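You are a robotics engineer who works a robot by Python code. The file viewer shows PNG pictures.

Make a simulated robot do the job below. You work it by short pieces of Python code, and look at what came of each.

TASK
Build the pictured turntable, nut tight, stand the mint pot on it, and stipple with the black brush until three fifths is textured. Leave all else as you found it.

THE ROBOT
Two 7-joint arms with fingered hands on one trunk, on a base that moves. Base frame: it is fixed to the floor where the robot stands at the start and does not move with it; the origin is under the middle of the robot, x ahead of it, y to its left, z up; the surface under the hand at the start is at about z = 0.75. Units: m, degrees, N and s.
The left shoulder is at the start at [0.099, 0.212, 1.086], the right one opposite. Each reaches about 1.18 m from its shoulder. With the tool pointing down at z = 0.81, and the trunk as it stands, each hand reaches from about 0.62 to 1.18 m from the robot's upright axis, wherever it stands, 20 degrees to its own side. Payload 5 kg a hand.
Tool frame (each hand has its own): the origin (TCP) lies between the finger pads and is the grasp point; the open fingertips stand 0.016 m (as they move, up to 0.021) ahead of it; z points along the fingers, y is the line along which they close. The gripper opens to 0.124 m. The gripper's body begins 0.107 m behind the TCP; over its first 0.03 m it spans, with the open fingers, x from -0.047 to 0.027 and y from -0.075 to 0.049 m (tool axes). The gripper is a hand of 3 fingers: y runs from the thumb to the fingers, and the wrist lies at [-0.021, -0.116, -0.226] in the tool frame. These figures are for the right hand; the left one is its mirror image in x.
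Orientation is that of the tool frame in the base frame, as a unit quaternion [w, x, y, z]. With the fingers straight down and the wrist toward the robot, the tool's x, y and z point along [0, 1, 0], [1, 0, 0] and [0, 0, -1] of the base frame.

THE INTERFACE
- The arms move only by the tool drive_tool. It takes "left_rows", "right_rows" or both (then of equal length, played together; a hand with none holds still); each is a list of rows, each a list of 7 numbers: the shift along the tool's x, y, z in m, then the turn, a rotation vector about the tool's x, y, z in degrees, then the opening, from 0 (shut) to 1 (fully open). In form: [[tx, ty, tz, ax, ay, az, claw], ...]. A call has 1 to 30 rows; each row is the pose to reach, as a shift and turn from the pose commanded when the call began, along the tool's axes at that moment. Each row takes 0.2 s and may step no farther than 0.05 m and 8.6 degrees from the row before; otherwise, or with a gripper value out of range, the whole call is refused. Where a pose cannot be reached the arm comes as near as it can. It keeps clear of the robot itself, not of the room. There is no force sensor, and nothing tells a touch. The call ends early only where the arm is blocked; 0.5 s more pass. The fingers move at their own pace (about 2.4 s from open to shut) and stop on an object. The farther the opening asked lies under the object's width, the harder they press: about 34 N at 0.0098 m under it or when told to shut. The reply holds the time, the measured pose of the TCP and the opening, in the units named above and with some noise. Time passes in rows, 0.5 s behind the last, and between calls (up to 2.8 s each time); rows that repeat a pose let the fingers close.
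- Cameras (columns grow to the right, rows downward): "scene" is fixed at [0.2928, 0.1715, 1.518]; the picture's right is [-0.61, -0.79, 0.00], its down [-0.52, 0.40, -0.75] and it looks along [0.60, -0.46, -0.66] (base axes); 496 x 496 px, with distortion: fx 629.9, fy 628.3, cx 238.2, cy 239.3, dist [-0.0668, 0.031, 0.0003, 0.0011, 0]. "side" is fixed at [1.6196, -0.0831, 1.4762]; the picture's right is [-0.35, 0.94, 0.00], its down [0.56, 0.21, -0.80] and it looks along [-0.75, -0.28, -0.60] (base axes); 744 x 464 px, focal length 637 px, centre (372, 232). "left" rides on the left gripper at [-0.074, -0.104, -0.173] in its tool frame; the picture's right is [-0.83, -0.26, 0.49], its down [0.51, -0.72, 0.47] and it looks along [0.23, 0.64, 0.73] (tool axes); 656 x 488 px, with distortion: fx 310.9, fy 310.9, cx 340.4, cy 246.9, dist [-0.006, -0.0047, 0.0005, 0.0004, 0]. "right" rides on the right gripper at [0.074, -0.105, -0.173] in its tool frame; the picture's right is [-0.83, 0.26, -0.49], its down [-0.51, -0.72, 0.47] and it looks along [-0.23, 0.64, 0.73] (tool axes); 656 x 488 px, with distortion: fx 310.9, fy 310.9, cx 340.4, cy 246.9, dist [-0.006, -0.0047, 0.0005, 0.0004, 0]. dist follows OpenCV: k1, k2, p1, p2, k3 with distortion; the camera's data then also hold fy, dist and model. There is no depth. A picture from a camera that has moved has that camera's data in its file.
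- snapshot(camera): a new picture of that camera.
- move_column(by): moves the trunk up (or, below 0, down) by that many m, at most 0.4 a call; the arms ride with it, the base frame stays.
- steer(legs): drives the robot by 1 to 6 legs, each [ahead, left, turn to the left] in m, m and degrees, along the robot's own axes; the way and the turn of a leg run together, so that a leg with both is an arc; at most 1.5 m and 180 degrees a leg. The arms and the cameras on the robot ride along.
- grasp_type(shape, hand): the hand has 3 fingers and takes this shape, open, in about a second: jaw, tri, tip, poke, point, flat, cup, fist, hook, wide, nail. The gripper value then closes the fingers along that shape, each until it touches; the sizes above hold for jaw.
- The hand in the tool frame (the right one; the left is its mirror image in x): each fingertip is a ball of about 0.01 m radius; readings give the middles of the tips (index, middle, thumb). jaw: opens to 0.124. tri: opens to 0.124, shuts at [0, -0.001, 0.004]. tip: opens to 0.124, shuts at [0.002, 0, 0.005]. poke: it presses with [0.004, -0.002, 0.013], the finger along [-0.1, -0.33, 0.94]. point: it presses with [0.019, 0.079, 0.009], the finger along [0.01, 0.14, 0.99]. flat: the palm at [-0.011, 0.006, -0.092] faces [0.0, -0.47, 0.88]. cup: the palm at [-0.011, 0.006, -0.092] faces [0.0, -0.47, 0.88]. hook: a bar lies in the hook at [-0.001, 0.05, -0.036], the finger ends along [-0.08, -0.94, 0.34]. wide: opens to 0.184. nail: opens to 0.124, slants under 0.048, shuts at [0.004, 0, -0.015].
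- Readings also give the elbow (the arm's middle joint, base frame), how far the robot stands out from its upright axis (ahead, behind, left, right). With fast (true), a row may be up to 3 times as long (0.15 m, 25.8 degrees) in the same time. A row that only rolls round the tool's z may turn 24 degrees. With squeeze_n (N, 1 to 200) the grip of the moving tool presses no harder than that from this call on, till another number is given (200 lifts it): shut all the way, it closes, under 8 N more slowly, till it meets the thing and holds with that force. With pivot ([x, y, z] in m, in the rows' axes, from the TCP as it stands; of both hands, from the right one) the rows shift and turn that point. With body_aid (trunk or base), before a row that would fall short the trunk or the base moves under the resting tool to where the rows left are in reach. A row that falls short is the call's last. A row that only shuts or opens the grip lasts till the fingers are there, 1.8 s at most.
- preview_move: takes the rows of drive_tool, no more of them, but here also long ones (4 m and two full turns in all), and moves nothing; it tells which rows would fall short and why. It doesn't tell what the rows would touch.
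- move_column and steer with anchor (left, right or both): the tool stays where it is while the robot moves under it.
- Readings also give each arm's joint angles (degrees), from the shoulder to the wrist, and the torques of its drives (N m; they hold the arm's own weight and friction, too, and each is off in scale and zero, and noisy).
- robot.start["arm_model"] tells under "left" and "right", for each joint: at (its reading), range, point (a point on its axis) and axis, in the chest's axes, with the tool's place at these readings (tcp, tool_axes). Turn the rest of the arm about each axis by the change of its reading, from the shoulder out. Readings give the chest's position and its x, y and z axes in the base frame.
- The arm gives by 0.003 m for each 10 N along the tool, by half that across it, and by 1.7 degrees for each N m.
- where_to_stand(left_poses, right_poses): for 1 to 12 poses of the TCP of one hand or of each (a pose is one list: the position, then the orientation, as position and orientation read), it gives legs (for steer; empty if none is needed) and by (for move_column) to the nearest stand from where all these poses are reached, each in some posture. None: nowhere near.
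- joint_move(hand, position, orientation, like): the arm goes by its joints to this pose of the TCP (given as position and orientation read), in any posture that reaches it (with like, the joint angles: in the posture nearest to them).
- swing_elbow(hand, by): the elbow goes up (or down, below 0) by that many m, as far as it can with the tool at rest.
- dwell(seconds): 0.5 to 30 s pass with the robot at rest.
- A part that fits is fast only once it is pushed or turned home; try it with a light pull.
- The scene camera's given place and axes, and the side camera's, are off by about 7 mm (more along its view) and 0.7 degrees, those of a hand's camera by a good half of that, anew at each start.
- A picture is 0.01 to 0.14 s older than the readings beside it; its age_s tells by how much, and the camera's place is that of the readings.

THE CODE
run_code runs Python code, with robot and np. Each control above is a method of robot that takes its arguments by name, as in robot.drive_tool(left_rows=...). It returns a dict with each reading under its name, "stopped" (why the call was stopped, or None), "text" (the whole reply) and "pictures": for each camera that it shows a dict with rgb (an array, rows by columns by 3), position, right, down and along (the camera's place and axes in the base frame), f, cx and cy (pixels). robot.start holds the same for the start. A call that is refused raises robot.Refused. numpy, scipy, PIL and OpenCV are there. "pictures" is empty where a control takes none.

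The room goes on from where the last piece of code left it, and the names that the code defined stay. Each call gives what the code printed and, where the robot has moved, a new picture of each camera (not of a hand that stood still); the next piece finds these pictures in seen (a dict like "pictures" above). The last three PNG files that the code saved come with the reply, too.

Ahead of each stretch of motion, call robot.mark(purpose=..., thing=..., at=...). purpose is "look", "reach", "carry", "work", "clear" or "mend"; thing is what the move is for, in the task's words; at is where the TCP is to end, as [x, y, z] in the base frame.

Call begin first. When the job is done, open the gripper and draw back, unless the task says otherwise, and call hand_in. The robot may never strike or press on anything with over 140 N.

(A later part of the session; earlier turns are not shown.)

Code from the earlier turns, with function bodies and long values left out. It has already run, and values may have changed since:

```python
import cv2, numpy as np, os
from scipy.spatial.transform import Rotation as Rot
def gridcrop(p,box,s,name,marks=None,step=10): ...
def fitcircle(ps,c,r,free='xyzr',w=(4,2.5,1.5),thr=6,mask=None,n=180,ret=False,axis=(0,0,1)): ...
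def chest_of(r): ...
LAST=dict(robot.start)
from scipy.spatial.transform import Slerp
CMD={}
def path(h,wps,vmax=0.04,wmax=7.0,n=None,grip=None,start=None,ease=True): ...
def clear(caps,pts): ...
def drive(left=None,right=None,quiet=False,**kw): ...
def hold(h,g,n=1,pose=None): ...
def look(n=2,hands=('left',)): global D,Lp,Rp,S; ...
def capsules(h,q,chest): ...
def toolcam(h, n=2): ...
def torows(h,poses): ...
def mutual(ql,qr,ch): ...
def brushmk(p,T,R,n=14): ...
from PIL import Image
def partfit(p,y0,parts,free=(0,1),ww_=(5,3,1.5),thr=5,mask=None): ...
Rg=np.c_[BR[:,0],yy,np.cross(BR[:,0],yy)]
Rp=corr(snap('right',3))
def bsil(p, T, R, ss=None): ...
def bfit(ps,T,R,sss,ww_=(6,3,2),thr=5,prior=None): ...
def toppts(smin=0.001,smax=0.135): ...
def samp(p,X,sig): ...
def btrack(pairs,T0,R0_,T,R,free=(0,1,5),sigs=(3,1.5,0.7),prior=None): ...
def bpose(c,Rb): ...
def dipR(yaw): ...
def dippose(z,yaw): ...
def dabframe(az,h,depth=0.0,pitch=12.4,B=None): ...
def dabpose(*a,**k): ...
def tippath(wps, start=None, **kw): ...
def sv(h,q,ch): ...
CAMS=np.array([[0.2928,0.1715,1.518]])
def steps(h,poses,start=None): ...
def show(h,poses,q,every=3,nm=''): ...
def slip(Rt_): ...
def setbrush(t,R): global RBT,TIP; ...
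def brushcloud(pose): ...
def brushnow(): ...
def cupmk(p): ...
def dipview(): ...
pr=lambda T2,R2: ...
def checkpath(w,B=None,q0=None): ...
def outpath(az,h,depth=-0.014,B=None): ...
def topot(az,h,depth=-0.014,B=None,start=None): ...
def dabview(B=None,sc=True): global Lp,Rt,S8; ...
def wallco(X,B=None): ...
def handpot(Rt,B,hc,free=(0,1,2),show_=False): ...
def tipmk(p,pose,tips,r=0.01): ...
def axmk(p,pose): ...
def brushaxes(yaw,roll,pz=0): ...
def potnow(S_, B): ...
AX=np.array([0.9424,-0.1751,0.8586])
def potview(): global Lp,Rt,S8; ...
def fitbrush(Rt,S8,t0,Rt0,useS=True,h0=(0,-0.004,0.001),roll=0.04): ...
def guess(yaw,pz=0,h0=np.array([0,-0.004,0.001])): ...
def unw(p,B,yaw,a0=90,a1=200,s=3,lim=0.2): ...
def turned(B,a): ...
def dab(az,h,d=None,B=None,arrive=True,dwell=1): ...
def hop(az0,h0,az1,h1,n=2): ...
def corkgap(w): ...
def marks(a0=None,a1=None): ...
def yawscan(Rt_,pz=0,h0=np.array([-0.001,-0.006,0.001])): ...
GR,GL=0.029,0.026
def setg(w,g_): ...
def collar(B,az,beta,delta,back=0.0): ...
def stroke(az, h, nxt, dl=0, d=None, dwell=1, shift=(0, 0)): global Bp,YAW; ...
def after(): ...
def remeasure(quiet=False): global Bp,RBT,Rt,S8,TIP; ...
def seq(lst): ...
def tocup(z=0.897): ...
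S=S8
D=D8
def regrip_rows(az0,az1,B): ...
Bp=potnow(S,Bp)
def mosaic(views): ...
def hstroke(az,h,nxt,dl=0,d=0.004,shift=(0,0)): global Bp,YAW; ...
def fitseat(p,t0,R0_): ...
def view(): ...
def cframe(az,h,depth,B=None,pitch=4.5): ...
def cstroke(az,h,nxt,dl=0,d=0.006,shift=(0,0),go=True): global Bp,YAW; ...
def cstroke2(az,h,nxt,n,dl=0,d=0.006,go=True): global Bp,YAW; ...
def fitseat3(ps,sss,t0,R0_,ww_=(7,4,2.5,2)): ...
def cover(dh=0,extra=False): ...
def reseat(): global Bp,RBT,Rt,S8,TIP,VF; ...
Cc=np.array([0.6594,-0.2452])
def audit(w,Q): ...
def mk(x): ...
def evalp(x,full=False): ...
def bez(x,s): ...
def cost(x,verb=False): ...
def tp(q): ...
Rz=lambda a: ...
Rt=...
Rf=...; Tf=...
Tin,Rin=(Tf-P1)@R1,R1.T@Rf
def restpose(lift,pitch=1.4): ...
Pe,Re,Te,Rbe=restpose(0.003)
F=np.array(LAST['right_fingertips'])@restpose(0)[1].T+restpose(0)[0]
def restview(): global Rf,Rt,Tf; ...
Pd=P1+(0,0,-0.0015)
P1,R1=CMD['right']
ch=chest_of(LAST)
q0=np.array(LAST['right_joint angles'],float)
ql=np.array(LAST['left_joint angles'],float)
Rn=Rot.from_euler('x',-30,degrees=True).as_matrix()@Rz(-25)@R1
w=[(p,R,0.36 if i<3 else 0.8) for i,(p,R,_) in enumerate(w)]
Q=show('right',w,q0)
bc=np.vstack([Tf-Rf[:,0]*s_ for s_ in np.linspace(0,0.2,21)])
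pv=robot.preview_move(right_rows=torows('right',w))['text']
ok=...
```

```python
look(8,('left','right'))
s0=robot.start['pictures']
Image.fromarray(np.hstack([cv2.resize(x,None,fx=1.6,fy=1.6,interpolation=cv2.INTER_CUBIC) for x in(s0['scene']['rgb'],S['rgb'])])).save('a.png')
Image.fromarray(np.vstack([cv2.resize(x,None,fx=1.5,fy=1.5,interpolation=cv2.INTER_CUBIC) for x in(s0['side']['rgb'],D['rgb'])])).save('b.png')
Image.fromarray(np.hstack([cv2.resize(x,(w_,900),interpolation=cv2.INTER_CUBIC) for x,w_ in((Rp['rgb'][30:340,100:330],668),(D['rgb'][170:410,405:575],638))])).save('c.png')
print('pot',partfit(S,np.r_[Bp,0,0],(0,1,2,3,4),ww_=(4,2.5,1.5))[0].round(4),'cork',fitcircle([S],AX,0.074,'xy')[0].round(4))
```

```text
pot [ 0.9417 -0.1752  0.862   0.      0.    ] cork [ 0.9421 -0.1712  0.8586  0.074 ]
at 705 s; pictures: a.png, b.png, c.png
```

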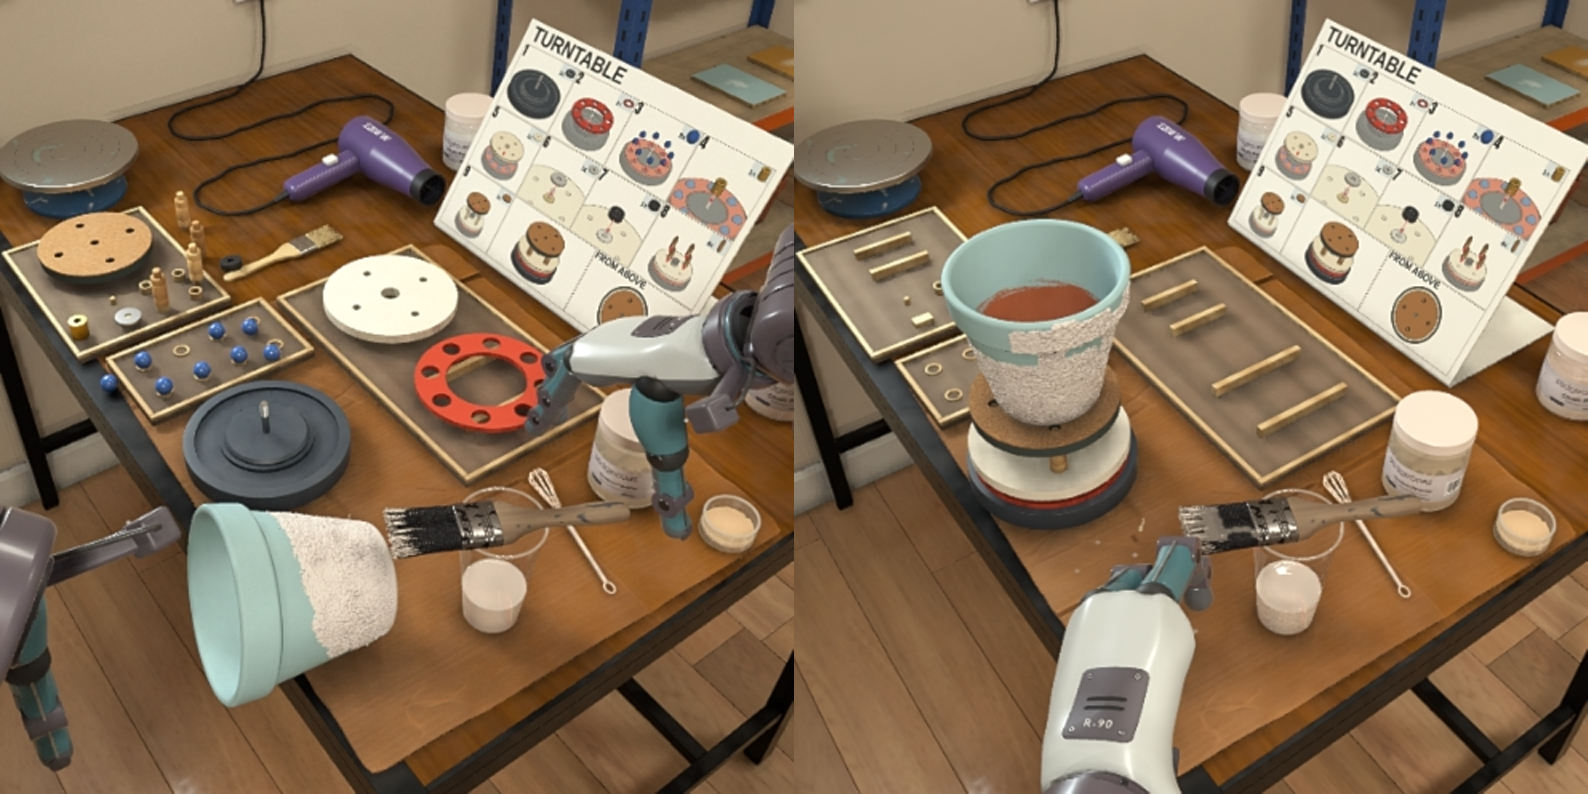

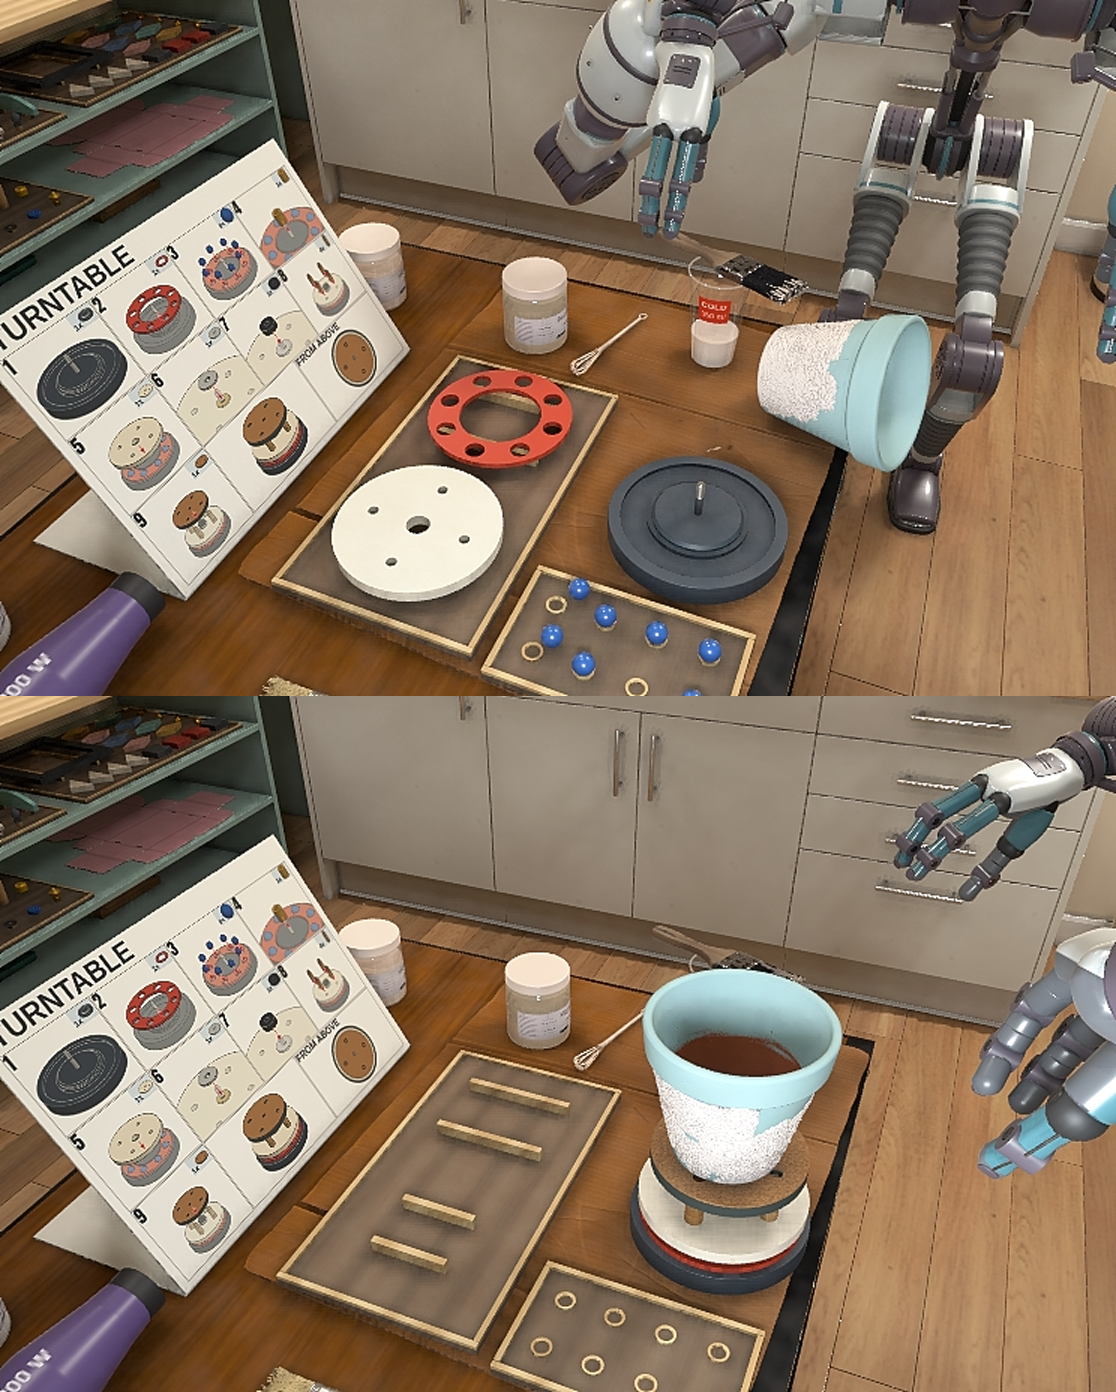

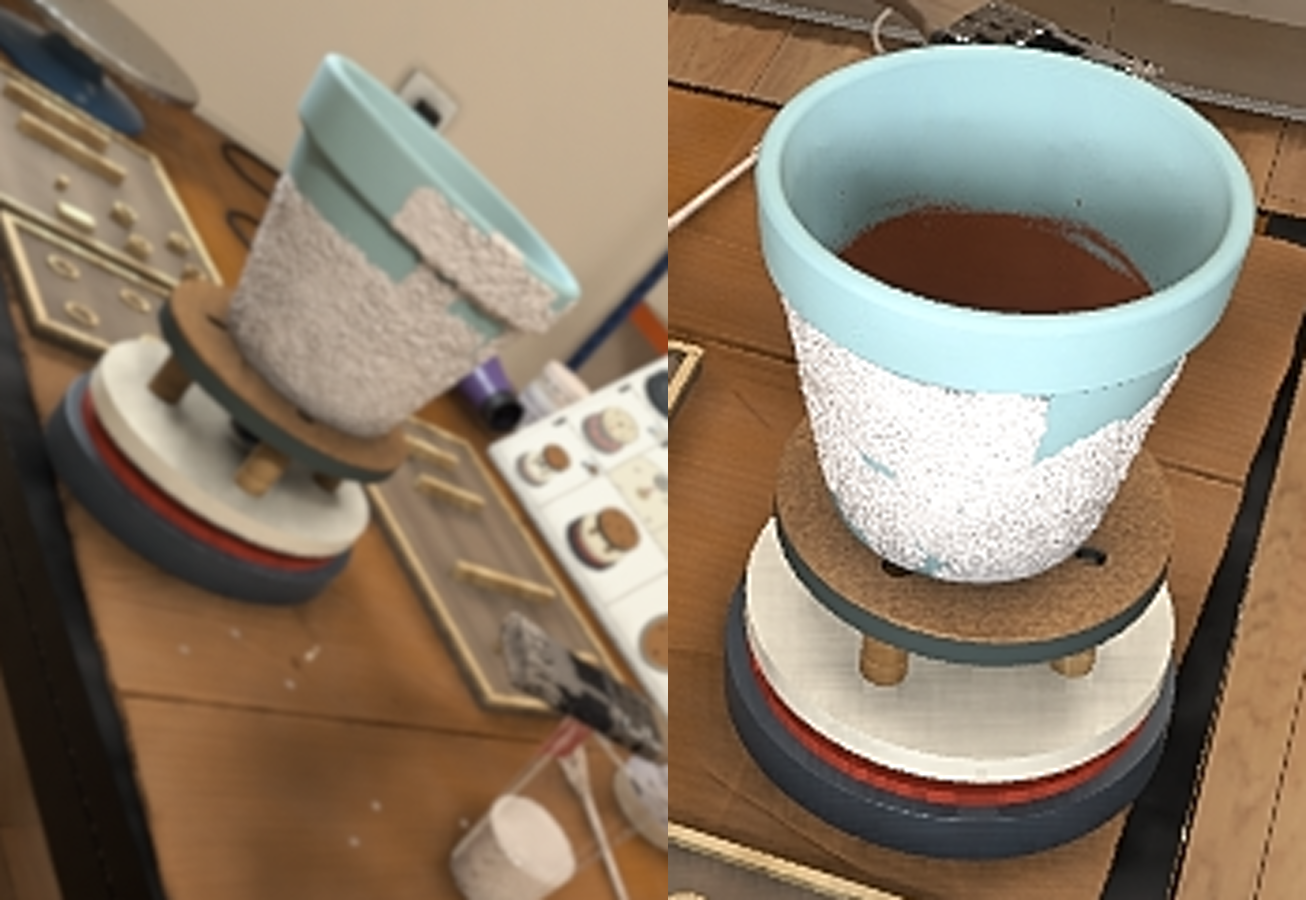

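Request:
hand_in()

```text
Handed in.
```

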